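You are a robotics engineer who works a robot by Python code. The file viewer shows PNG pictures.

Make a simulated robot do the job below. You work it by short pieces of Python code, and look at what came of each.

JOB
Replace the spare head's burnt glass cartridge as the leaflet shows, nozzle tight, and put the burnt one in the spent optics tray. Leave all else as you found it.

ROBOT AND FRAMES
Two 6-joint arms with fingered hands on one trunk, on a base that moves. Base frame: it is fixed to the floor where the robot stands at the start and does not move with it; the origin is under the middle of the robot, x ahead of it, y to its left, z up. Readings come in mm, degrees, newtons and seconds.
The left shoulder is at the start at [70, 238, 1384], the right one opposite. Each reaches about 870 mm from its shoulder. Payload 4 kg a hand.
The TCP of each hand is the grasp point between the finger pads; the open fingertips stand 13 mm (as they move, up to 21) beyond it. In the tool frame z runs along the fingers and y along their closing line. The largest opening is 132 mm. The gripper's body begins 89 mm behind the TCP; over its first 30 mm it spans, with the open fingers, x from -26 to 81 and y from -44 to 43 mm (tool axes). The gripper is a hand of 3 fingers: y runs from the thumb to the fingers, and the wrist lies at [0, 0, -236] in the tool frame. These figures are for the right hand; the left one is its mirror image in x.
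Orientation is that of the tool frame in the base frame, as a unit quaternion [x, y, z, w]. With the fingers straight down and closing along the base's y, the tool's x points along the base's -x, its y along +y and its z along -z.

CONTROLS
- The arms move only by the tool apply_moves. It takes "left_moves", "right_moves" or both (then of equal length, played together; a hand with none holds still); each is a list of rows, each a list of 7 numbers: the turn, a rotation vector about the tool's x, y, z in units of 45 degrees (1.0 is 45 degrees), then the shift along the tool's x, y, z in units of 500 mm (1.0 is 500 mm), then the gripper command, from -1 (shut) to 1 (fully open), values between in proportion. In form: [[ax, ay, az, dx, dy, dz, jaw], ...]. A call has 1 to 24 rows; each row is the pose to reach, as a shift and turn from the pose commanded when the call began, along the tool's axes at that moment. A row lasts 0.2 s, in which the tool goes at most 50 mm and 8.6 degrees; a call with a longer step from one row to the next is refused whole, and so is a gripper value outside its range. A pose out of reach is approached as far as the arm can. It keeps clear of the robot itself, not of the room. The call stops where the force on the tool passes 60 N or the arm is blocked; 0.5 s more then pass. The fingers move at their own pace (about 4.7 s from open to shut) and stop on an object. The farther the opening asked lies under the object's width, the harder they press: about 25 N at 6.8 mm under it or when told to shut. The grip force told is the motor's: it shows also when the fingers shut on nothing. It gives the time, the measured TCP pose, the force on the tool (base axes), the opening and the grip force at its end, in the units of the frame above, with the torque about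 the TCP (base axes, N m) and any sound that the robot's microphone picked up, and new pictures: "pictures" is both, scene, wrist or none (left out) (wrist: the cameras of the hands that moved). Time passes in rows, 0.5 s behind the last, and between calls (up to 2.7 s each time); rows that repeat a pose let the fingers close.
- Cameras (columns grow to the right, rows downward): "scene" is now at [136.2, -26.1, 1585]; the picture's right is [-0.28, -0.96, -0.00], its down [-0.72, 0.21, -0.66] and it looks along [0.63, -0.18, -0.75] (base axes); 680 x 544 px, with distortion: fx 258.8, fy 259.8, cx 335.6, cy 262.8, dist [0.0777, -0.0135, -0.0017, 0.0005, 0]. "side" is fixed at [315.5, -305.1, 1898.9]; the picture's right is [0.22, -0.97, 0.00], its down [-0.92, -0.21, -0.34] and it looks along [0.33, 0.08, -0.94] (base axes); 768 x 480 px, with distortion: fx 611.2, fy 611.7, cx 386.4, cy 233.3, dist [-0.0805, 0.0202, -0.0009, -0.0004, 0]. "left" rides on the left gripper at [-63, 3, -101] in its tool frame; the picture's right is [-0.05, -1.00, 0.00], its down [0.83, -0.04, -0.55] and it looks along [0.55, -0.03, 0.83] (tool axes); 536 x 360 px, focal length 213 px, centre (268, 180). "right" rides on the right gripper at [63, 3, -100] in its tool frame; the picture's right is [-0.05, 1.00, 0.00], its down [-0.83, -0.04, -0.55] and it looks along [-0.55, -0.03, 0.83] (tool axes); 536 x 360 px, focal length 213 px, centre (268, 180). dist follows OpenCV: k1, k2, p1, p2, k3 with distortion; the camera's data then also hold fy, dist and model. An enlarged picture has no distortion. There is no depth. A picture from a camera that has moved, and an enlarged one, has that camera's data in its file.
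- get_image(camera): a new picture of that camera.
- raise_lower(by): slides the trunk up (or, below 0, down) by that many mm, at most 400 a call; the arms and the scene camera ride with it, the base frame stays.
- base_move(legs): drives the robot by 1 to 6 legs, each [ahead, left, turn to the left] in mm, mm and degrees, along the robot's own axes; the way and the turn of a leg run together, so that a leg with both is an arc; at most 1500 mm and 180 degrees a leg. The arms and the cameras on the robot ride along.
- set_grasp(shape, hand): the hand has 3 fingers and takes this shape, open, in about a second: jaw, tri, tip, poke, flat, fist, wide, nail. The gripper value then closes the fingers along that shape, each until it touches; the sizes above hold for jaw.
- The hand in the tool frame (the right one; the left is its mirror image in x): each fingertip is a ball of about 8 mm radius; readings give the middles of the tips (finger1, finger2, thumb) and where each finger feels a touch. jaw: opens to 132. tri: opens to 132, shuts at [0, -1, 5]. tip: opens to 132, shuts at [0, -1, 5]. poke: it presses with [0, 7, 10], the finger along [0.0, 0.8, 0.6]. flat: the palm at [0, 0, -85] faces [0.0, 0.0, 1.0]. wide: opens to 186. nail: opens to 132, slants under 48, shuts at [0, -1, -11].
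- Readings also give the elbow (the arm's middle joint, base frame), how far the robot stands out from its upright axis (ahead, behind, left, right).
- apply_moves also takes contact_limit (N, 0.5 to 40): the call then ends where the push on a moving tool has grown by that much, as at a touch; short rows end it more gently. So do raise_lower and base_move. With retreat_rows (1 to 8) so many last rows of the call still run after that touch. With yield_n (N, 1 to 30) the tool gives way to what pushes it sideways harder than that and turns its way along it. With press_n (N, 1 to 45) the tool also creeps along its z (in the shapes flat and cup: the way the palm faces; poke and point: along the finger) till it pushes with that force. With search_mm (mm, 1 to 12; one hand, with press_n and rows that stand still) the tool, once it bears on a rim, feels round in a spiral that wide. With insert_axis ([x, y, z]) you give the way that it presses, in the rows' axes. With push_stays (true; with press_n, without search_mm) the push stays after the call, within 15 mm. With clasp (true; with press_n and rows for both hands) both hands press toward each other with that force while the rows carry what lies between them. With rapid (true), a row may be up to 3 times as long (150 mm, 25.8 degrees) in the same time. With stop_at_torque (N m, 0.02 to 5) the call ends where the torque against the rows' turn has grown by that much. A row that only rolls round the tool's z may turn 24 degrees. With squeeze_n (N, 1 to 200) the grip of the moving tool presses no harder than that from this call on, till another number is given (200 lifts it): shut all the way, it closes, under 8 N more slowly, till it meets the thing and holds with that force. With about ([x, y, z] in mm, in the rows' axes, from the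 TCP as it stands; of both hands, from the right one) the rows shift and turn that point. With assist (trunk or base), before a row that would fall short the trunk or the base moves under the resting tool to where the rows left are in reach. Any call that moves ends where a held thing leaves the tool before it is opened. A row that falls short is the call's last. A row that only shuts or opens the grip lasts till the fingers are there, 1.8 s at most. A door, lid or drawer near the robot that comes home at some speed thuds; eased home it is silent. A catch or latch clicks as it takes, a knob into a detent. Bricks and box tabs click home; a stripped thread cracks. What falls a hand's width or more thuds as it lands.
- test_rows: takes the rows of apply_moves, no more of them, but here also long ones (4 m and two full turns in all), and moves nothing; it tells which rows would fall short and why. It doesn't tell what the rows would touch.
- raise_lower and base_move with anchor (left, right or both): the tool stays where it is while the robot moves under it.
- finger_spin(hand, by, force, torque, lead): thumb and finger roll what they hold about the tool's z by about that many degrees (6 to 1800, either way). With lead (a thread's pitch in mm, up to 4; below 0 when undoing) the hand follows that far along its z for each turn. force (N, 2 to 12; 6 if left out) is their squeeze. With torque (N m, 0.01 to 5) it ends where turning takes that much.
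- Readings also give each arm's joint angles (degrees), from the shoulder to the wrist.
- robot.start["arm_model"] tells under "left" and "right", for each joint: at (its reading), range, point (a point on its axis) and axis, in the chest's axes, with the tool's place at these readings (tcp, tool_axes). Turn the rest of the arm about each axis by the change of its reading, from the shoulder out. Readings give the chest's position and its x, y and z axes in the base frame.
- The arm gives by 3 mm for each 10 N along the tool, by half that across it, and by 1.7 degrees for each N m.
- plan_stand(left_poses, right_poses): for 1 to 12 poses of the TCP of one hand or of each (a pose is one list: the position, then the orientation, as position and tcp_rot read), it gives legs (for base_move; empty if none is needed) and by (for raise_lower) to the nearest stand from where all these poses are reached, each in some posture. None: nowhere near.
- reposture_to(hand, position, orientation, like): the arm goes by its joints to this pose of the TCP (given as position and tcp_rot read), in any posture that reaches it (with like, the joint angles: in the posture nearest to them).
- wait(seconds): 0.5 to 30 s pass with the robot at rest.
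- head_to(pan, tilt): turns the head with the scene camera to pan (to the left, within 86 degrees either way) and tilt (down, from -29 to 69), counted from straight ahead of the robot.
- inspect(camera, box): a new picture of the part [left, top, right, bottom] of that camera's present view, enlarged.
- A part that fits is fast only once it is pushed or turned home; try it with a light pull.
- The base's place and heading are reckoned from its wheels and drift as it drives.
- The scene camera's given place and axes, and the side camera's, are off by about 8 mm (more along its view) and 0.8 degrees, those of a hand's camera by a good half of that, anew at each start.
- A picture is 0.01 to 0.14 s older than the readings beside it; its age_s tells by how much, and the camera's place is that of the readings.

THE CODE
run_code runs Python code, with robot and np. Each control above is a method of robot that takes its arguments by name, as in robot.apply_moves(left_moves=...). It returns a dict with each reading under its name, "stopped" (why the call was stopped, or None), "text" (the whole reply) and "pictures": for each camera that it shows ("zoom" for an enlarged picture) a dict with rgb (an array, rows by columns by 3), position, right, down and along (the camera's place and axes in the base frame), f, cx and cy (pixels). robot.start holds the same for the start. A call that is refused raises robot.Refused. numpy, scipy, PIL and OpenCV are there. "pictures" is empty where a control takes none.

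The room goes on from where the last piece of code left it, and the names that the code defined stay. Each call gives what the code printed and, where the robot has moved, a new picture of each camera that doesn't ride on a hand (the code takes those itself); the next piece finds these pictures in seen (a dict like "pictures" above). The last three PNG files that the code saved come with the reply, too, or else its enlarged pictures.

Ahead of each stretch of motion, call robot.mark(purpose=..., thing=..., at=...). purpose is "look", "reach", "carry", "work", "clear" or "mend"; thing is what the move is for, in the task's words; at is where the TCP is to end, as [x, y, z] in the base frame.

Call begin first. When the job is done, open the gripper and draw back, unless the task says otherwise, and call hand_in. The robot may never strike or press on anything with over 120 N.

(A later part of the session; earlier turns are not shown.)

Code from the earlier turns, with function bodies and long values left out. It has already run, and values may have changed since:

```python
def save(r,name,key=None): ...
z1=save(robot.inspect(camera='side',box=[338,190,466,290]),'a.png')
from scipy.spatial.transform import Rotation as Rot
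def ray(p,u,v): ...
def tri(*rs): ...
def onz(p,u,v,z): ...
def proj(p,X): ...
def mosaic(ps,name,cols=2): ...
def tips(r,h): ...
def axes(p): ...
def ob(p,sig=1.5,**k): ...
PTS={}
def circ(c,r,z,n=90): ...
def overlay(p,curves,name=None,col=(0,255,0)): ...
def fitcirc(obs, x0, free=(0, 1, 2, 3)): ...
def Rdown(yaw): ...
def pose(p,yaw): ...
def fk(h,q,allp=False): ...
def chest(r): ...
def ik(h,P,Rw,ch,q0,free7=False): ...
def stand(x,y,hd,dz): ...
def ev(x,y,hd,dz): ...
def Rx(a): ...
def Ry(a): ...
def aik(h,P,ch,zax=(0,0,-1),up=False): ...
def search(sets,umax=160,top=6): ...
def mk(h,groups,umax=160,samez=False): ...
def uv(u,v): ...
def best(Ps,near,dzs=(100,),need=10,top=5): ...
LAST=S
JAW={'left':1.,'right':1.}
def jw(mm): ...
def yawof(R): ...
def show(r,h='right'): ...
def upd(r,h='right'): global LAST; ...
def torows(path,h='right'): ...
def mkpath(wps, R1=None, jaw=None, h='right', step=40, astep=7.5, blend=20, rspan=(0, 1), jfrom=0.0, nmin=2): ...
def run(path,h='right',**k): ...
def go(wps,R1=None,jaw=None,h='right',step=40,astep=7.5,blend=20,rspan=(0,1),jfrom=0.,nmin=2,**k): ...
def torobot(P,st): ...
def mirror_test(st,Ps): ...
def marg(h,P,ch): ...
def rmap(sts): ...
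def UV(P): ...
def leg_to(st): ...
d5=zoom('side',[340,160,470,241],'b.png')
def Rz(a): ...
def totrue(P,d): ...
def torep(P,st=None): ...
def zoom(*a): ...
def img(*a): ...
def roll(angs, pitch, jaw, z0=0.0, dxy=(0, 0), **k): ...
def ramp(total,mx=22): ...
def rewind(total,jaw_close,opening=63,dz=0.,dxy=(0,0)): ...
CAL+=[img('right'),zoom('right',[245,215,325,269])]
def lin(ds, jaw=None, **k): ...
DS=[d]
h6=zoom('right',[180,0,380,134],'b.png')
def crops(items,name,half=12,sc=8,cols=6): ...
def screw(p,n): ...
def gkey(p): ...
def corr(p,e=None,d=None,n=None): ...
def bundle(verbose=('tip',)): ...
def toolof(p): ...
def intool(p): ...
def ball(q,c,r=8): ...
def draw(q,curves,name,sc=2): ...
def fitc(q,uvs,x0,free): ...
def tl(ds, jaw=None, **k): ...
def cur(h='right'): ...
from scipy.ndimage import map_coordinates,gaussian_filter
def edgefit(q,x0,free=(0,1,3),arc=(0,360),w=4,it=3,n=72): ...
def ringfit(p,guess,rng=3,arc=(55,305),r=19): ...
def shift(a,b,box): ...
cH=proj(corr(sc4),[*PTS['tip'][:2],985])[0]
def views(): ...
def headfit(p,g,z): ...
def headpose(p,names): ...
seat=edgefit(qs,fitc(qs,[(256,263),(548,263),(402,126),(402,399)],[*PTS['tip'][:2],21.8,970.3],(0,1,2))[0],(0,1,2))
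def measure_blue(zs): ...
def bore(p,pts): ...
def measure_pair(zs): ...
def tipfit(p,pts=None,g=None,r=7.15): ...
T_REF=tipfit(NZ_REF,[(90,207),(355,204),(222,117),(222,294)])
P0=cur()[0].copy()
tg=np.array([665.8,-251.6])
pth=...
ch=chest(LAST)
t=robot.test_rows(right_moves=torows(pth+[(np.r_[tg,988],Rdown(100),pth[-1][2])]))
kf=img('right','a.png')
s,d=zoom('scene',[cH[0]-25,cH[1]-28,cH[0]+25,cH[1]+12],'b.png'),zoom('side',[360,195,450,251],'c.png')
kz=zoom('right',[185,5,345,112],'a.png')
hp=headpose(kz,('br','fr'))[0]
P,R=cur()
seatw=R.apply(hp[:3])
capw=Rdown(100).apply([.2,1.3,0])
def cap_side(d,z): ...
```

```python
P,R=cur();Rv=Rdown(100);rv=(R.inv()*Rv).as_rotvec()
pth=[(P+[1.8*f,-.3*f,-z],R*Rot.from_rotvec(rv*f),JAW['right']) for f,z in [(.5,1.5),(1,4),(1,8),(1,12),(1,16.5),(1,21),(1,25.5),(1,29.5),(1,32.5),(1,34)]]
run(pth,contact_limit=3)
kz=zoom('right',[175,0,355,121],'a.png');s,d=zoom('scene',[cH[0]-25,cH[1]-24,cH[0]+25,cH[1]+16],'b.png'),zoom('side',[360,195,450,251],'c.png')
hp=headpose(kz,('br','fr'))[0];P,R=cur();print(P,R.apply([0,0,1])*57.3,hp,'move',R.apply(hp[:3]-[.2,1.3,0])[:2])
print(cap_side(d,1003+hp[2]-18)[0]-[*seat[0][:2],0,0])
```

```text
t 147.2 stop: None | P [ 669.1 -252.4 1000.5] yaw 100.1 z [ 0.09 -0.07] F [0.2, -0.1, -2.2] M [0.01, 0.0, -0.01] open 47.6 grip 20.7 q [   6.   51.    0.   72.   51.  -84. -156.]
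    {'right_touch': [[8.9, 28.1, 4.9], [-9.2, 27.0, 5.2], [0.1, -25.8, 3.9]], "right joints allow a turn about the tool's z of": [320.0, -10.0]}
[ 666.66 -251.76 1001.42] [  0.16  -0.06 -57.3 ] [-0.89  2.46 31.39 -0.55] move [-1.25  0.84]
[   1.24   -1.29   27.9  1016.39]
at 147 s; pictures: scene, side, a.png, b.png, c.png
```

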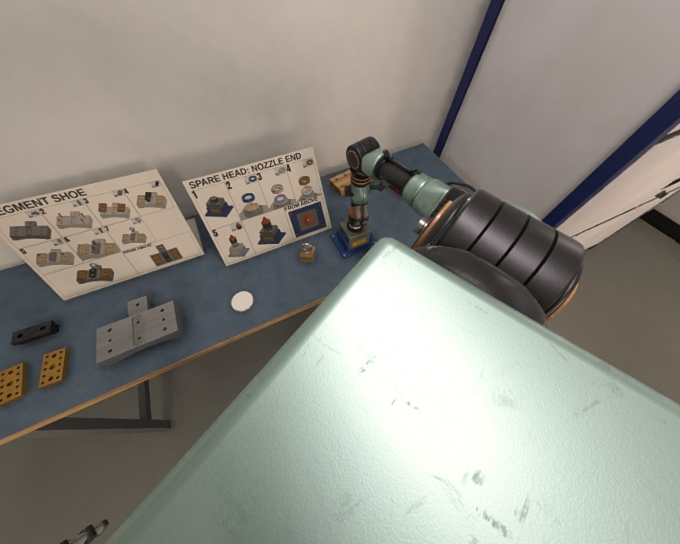

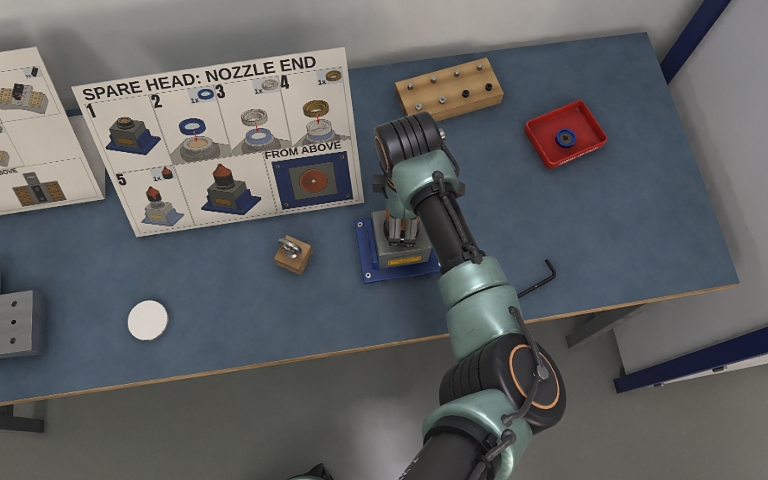

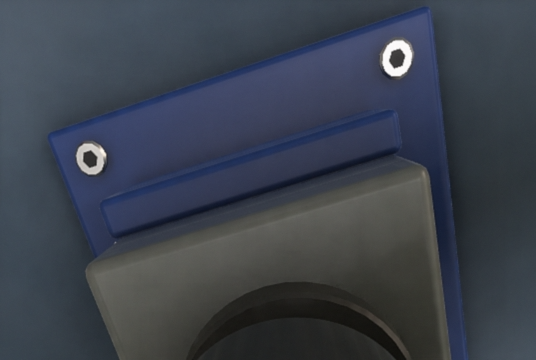

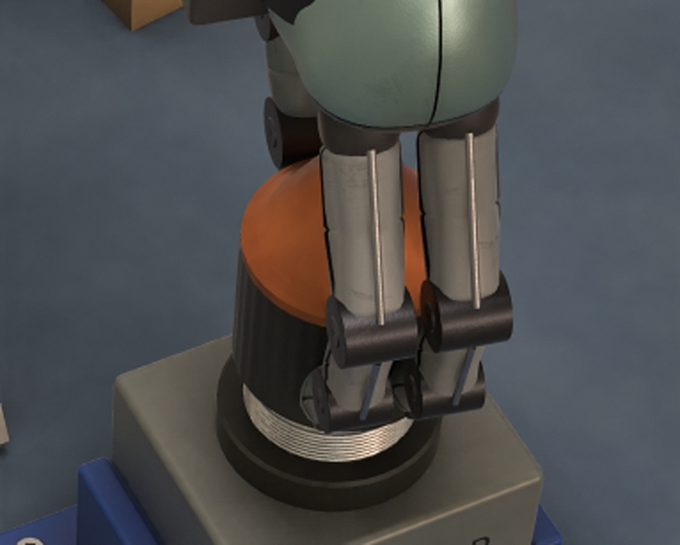

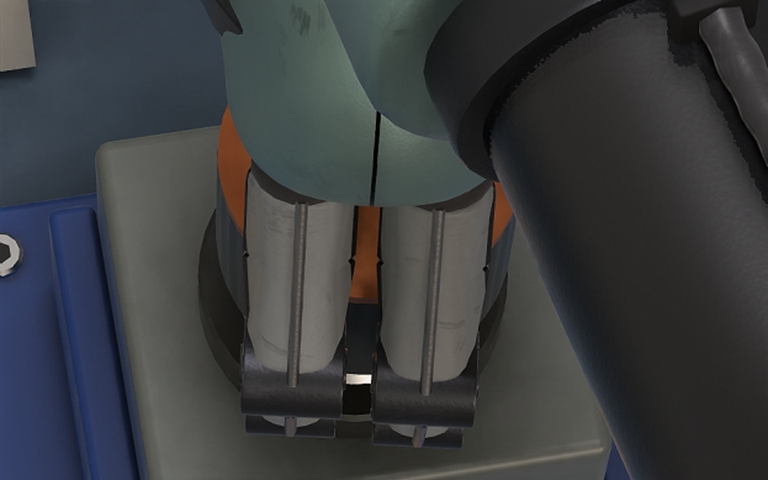

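```python
lin([[-.7,.5,-.8],[-1.3,1.0,-1.8]]+[[-1.3,1.0,-z] for z in np.arange(3,14.1,1)],contact_limit=4)
def nozzle_state(show=True):
    kf=img('right','a.png' if show else None);s,d=zoom('scene',[cH[0]-25,cH[1]-24,cH[0]+25,cH[1]+16],'b.png'),zoom('side',[360,195,450,251],'c.png')
    q=corr(kf);vis=[n for n in ('bl','br','fl','fr') if 6<proj(q,PTS[n])[0][1]<105]
    t=tipfit(zoom('right',[245,215,325,269]),g=T_REF);print('tip',t)
    if len(vis)>=2:
        hp=headpose(kf,vis)[0];print(vis,'seat',hp,'tip above seat',hp[2]-t[3])
    return s,d
print('as found (42 deg loose): tip above seat',18.74+47.2)
_=nozzle_state()
```

```text
t 150.1 stop: stopped in row 12 (right hand): the force on the tool changed by as much as was asked; the commanded pose now lies on the row's line, as far along as the tool got | P [ 668.  -250.6  993. ] yaw 100.1 z [ 0.01 -0.16] F [-0.1, -3.1, -1.7] M [-0.03, 0.03, 0.02] open 47.2 grip 20.8 q [   7.   50.    0.   70.   50.  -84. -157.]
    {'right_touch': [[9.2, 27.7, 5.0], [-9.3, 27.6, 5.2], [0.6, -26.5, 3.4]], "right joints allow a turn about the tool's z of": [330.0, -10.0], 'stopped in row 12 (right hand)': "the force on the tool changed by as much as was asked; the commanded pose now lies on the row's line, as far along as the tool got"}
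as found (42 deg loose): tip above seat 65.94
tip [ -0.72   1.54   7.15 -47.62]
['br', 'fr'] seat [ 0.83  1.21 22.68 -0.57] tip above seat 70.29752664211287
at 150 s; pictures: scene, side, a.png, b.png, c.png
```

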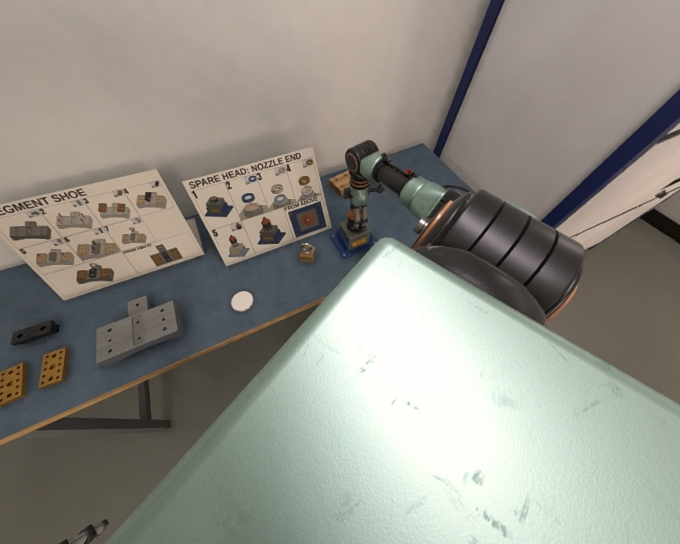

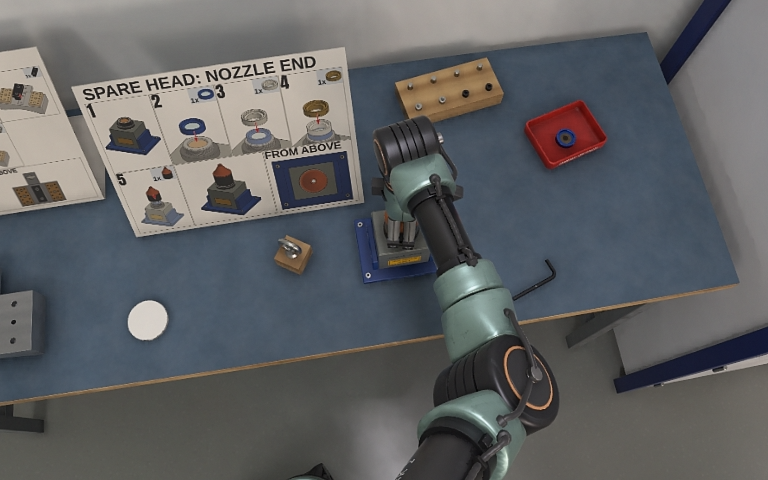

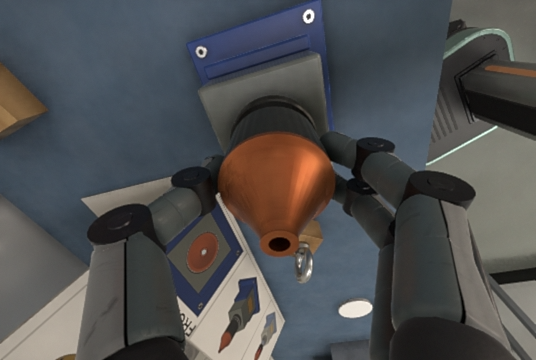

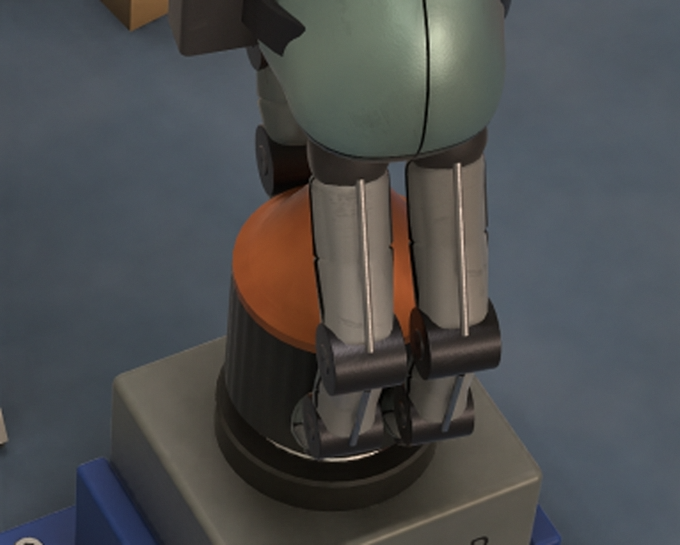

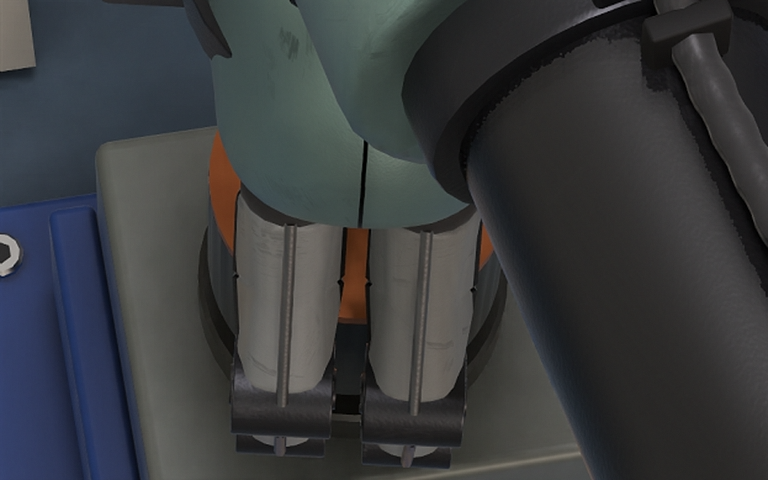

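```python
robot.mark(purpose='work',thing='nozzle',at=[*tg,988])
angs=[-2,-6,-13]+[-13+a for a in ramp(-305,21)]
roll(angs,1.5,jw(42),z0=-1.6,dxy=(0,-.5),stop_at_torque=0.25)
_=nozzle_state()
```

```text
t 154.4 stop: None | P [ 667.4 -250.5  990.1] yaw 141.7 z [0.04 0.11] F [-1.5, -0.8, 3.6] M [0.01, -0.02, 0.06] open 47.4 grip 19.3 q [  7.  50.   0.  70.  50. -84. 161.]
    {'right_touch': [[9.4, 28.4, 4.5], [-9.0, 27.0, 5.3], [-0.3, -25.6, 4.0]], "right joints allow a turn about the tool's z of": [10.0, -330.0]}
tip [ -1.23   1.03   7.15 -47.86]
['br', 'fr'] seat [ 0.82  0.86 21.22 -1.76] tip above seat 69.07613401075821
at 154 s; pictures: scene, side, a.png, b.png, c.png
```

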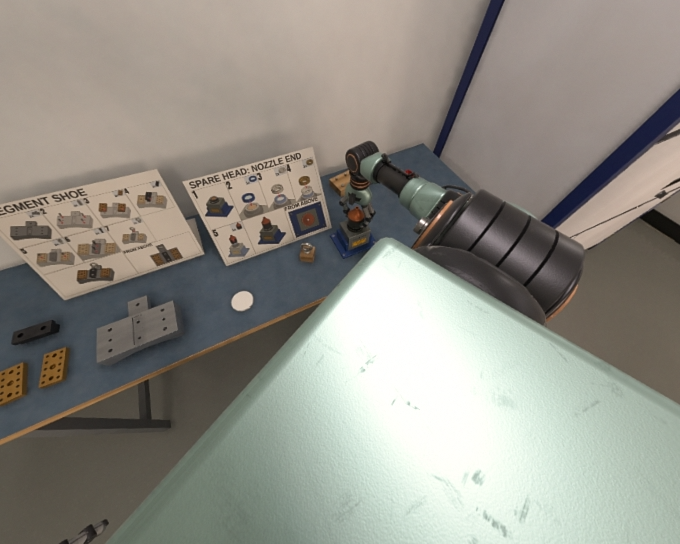

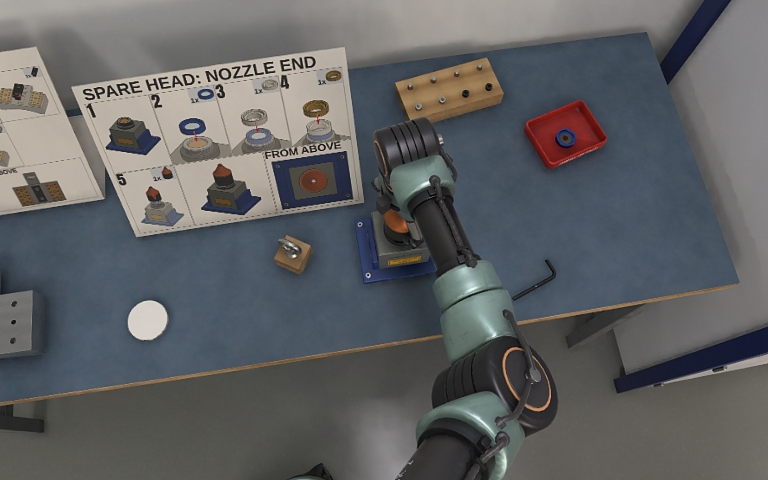

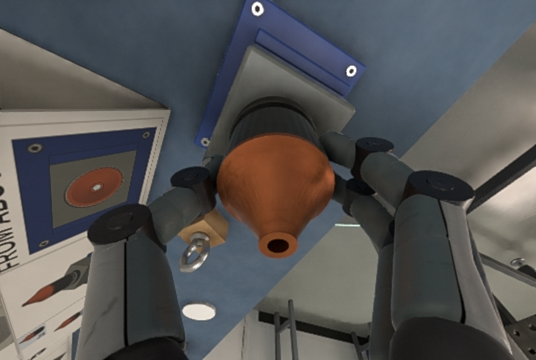

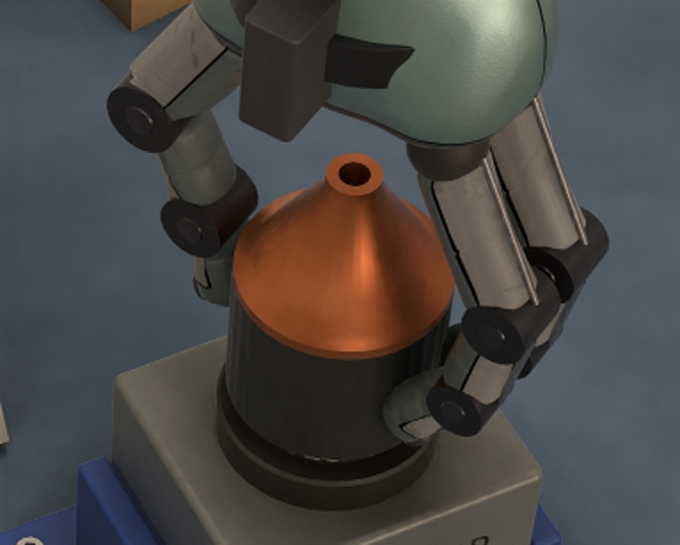

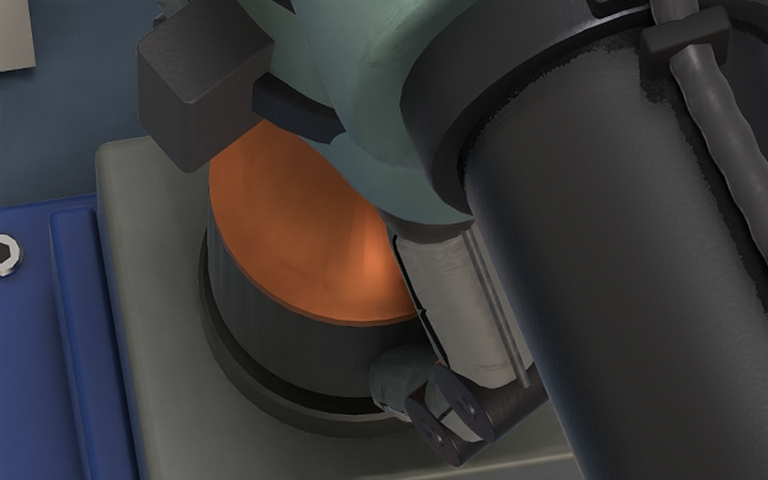

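```python
rewind(322,jw(42),dz=.5,dxy=(-.3,-.2))
roll(ramp(-322),1.5,jw(42),z0=-.3,stop_at_torque=0.25)
_=nozzle_state()
```

```text
t 161.1 stop: None | P [ 666.4 -249.9  987.7] yaw 103.8 z [-0.11  0.23] F [0.7, 1.1, 0.0] M [0.0, 0.07, 0.0] open 47.8 grip 21.9 q [   7.   50.    0.   70.   50.  -83. -162.]
    {'right_touch': [[11.6, 26.5, 5.2], [-10.0, 25.7, 5.0], [1.3, -26.5, 2.4]], "right joints allow a turn about the tool's z of": [330.0, -10.0]}
t 164.9 stop: None | P [ 665.6 -251.7  986.5] yaw 141.6 z [ 0.22 -0.08] F [-2.3, -0.1, 0.1] M [-0.04, 0.0, 0.07] open 47.5 grip 20.1 q [  7.  49.   0.  70.  49. -83. 161.]
    {'right_touch': [[10.9, 26.7, 5.4], [-10.5, 26.4, 4.5], [0.0, -27.1, 4.4]], "right joints allow a turn about the tool's z of": [10.0, -330.0]}
tip [  0.3    0.96   7.15 -48.84]
['br', 'fr'] seat [ 1.34  0.67 17.48 -1.27] tip above seat 66.32518703399496
at 165 s; pictures: scene, side, a.png, b.png, c.png
```

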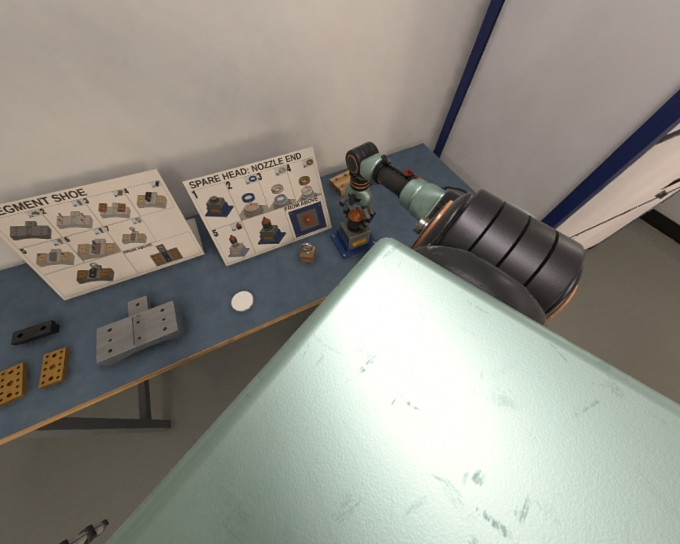

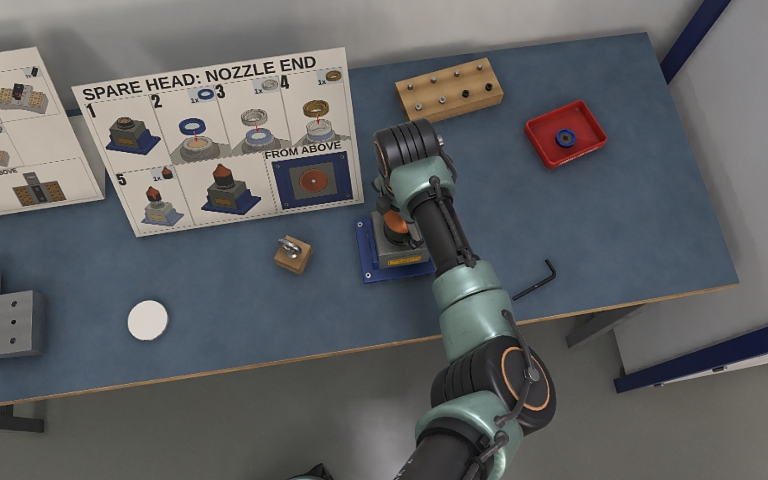

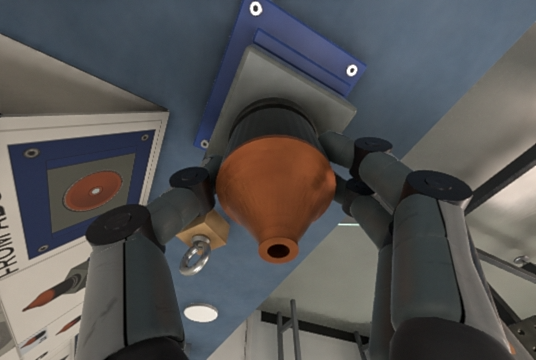

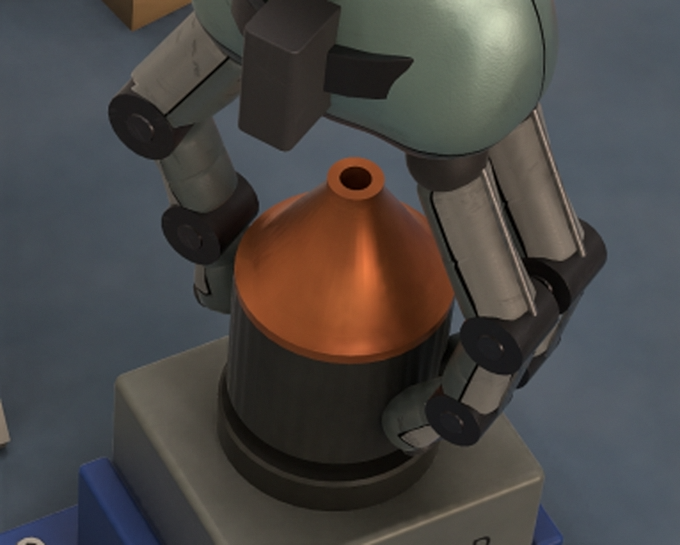

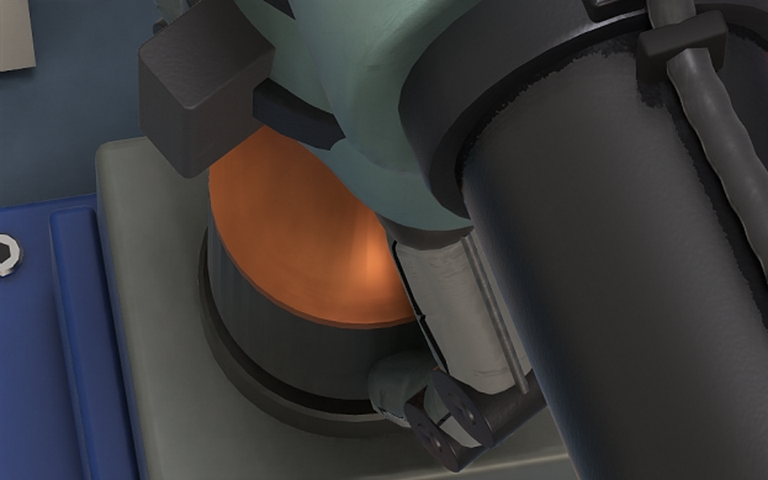

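```python
def cap_z(d,arc=(150,195)):
    # lower edge of the copper collar: steepest fall of redness
    q=corr(d);a=d['rgb'].astype(float);G=gaussian_filter((a[...,0]-a[...,2]),.6);zs=np.arange(996,1014,.05);out=[]
    for t in np.radians(np.linspace(*arc,30)):
        p=proj(q,np.c_[np.full(len(zs),seat[0][0]+28*np.cos(t)),np.full(len(zs),seat[0][1]+28*np.sin(t)),zs])
        v=map_coordinates(G,p[:,::-1].T,order=1);out.append(zs[np.argmax(v>v[:20].mean()+22)])
    return round(float(np.median(out)),2),round(float(np.std(out)),2)
print('found',cap_z(z1),cap_z(d5),'at 960',cap_z(DS[0]),'now',cap_z(_[1]))
```

```text
found (1000.85, 0.17) (1001.0, 0.16) at 960 (1004.95, 0.11) now (1002.75, 0.11)
at 165 s; pictures: none, as the robot has not moved
```

```python
rewind(322,jw(42),dz=1,dxy=(-.3,0))
roll(ramp(-322),1.5,jw(42),z0=-.3,stop_at_torque=0.25)
_=nozzle_state();print(cap_z(_[1]))
```

```text
t 170.8 stop: None | P [ 667.6 -252.2  988.6] yaw 103.6 z [-0.04  0.32] F [0.0, -0.5, 0.2] M [0.0, 0.03, -0.06] open 47.7 grip 22.4 q [   6.   50.    0.   70.   50.  -83. -161.]
    {'right_touch': [[9.9, 25.8, 5.3], [-11.1, 25.8, 5.1], [-1.3, -27.2, 3.8]], "right joints allow a turn about the tool's z of": [330.0, -10.0]}
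t 174.7 stop: None | P [ 666.5 -251.6  986.3] yaw 141.8 z [-0.18  0.18] F [-0.2, -1.4, 0.1] M [-0.05, 0.03, 0.03] open 47.6 grip 21.5 q [  7.  49.   0.  70.  49. -83. 160.]
    {'right_touch': [[10.6, 25.4, 5.2], [-9.5, 26.2, 5.0], [-0.7, -27.3, 4.2]], "right joints allow a turn about the tool's z of": [10.0, -330.0]}
tip [ -3.64   1.19   7.15 -45.62]
['br', 'fr'] seat [ 0.09  0.34 17.2  -1.15] tip above seat 62.8209057000045
(1001.35, 0.08)
at 175 s; pictures: scene, side, a.png, b.png, c.png
```

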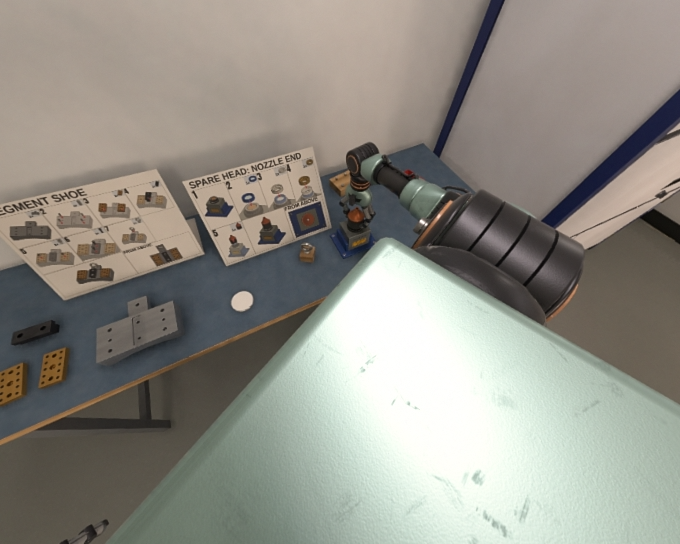

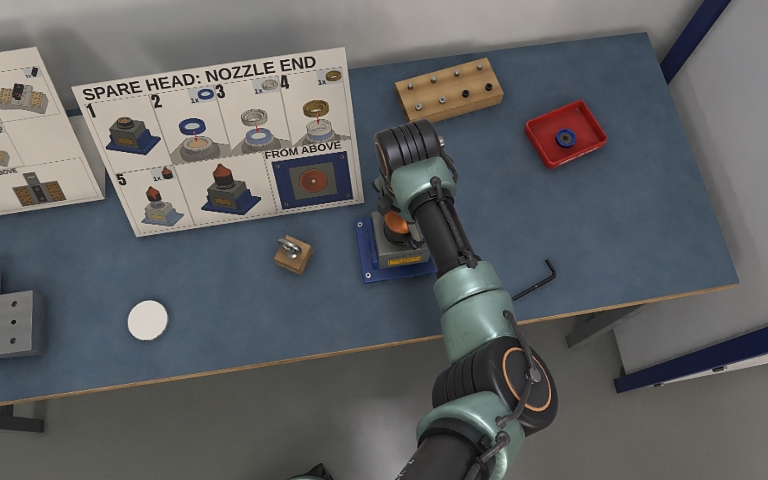

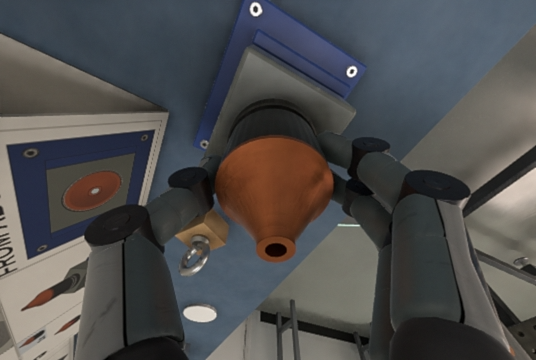

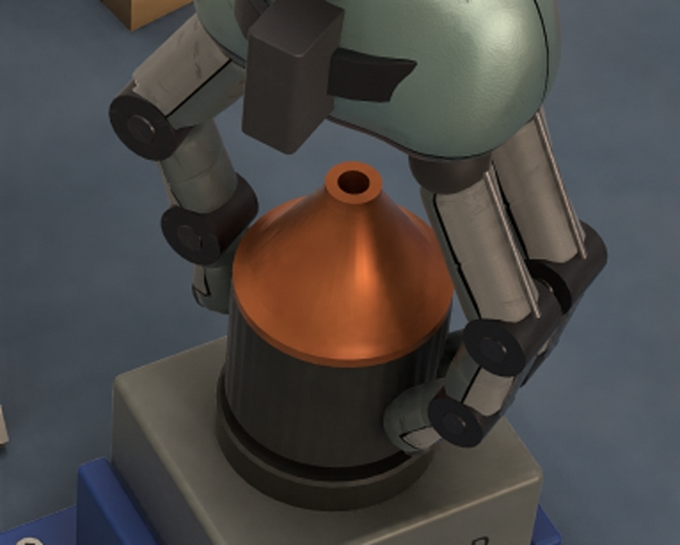

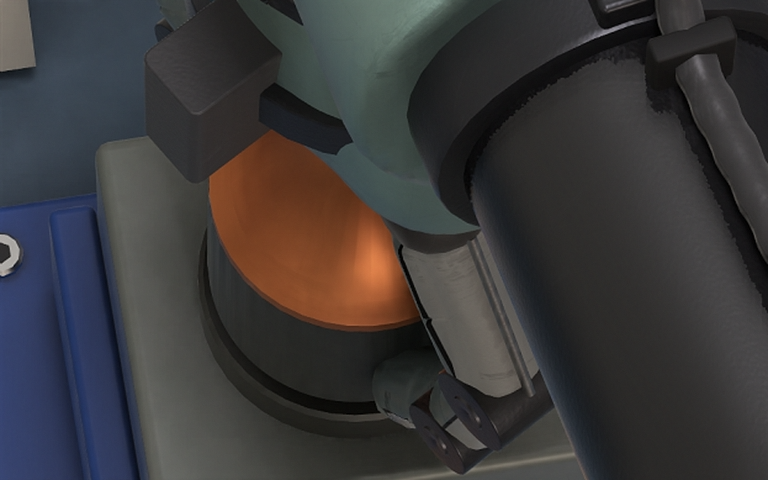

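```python
rewind(175,jw(39),dz=1)
Y0=yawof(cur()[1])
angs=[-6,-18,-34,-50,-64,-75,-83]+list(-83-3.2*np.arange(1,18))
roll(angs,1.5,jw(39),stop_at_torque=0.45)
print(LAST['text'][-400:]);print('turned',(Y0-yawof(cur()[1]))%360)
_=nozzle_state();print(cap_z(_[1]));gA=zoom('right',[215,85,345,172])
```

```text
t 179.2 stop: None | P [ 664.8 -250.7  987.2] yaw -43.2 z [-0.02  0.26] F [-1.2, -1.1, -0.9] M [0.01, -0.05, 0.01] open 47.0 grip 25.1 q [  6.  49.   0.  70.  50. -83. -14.]
    {'right_touch': [[9.6, 25.1, 5.8], [-11.2, 26.6, 5.1], [-0.6, -27.3, 4.0]], "right joints allow a turn about the tool's z of": [180.0, -150.0]}
t 185.4 stop: stopped in row 21 (right hand): the torque grew by the amount asked; the commanded pose is now the measured one | P [ 668.6 -251.4  987.2] yaw -165.8 z [0.21 0.14] F [-0.2, -1.1, -0.7] M [-0.09, 0.0, 0.11] open 46.8 grip 25.3 q [  7.  49.   0.  70.  49. -83. 108.]
    {'right_touch': [[8.3, 24.7, 5.1], [-9.4, 26.7, 4.7], [0.0, -26.7, 4.2]], "right joints allow a turn about the tool's z of": [60.0, -280.0], 'stopped in row 21 (right hand)': 'the torque grew by the amount asked; the commanded pose is now the measured one'}
trunk travel left (down, up): [-930.0, 10.0]
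robot x, y, heading: [-46.8, -167.0, 48.0]
stands out: [497.0, 263.0, 561.0, 652.0]
chest position: [-48.0, -167.3, 1483.8]
chest axes: [[0.6728, 0.7398, -0.0013], [-0.7398, 0.6728, 0.0005], [0.0012, 0.0007, 1.0]]
head pan, tilt: [-49.9, 58.0]
stopped in row 21 (right hand): the torque grew by the amount asked; the commanded pose is now the measured one
turned 122.3286339750683
tip [ -4.34   1.01   7.15 -45.07]
['bl', 'br'] seat [-0.85  0.1  16.8  -0.67] tip above seat 61.86623214233262
(1000.8, 0.12)
at 185 s; pictures: scene, side, a.png, b.png, c.png
```

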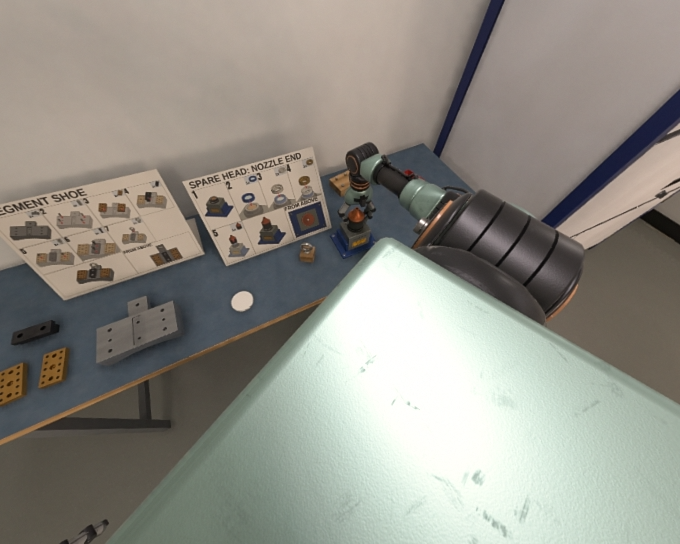

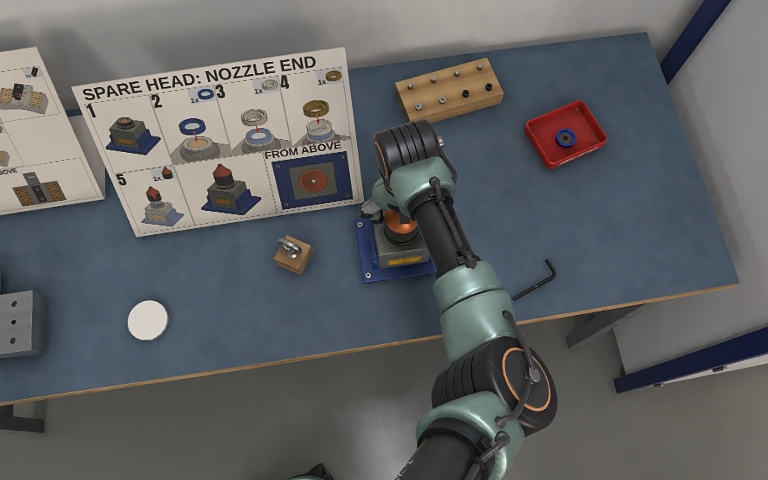

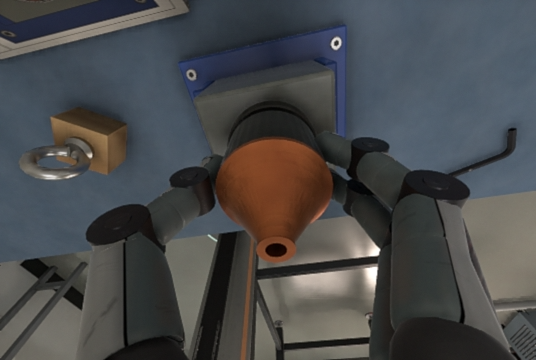

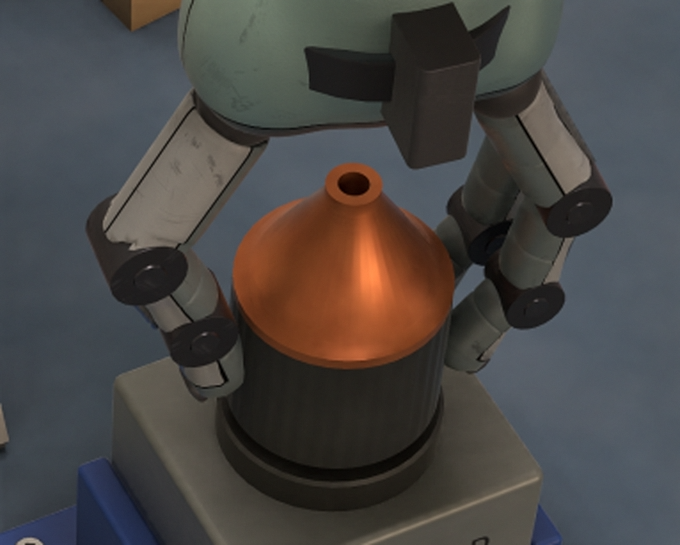

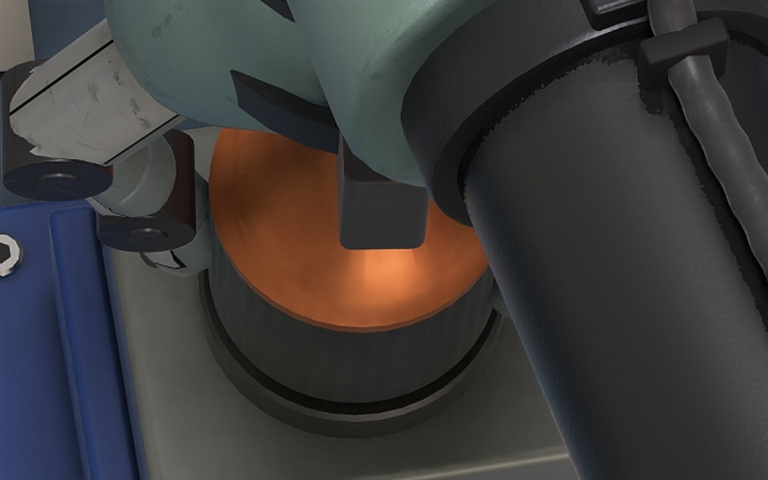

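```python
P0,R0=cur()
pth=mkpath([[*P0[:2],1078],[560,-180,1080],[450,-130,1050]],R0,jaw=1.,step=26,blend=22)
t=robot.test_rows(right_moves=torows(pth));print(len(pth),t['text'])
if 'fall short' not in t['text']:
    robot.mark(purpose='clear',thing='nozzle',at=[450,-130,1050])
    run([(P0,R0,jw(68))]+pth)
    a=zoom('side',[338,190,466,290],'a.png');print(cap_z(a),cap_z(z1))
    b=zoom('side',[510,95,625,175],'b.png');s=zoom('scene',[cH[0]-32,cH[1]-24,cH[0]+32,cH[1]+27],'c.png')
```

```text
15 every row is in reach
right fingertips at the last pose, as now bent (base frame): [[469.0, -155.0, 1045.0], [446.0, -163.0, 1044.0], [442.0, -98.0, 1046.0]]
t 190.4 stop: None | P [ 448.3 -129.9 1050.3] yaw -166.0 z [0.1  0.13] F [-0.2, -0.9, 0.2] M [0.0, 0.0, 0.03] open 130.9 grip 0.1 q [  -8.   34.    0.  120.   35. -107.  141.]
    {"right joints allow a turn about the tool's z of": [30.0, -310.0]}
(1000.9, 0.12) (1000.85, 0.17)
at 190 s; pictures: scene, side, a.png, b.png, c.png
```

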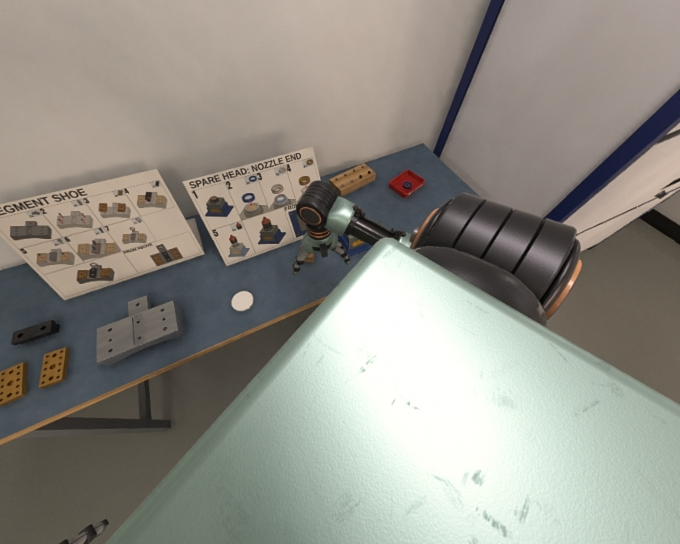

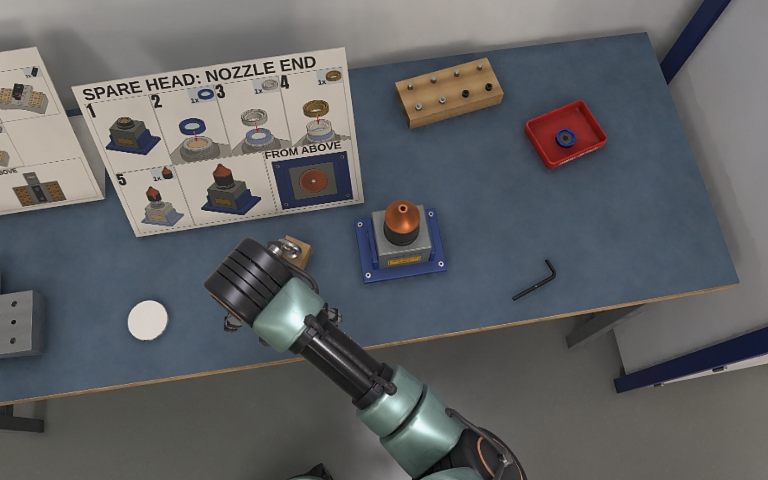

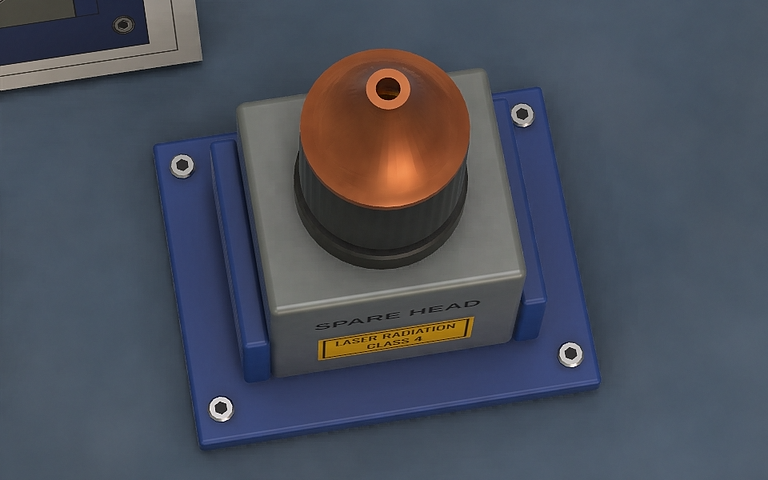

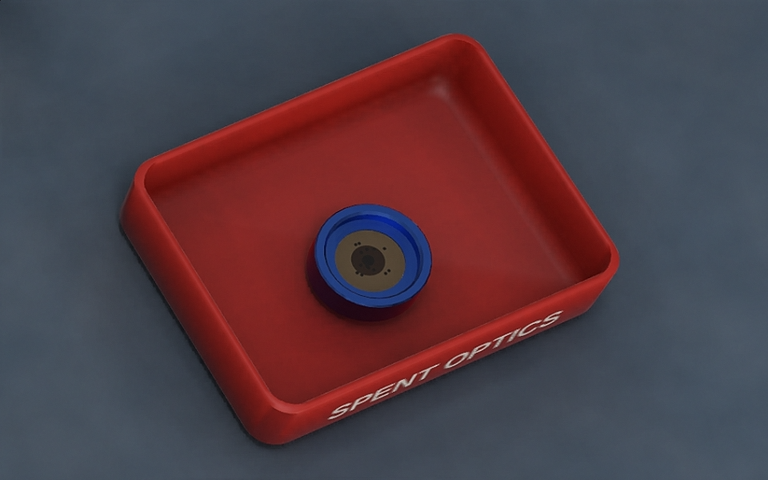

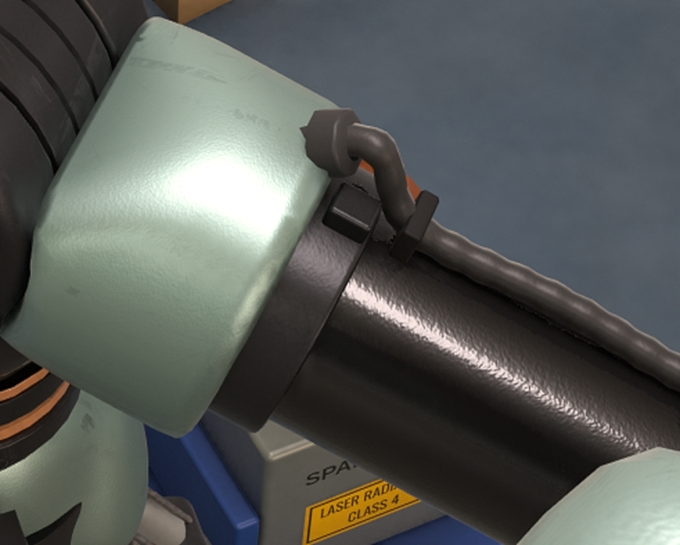

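Request:
hand_in()

```text
Handed in.
```

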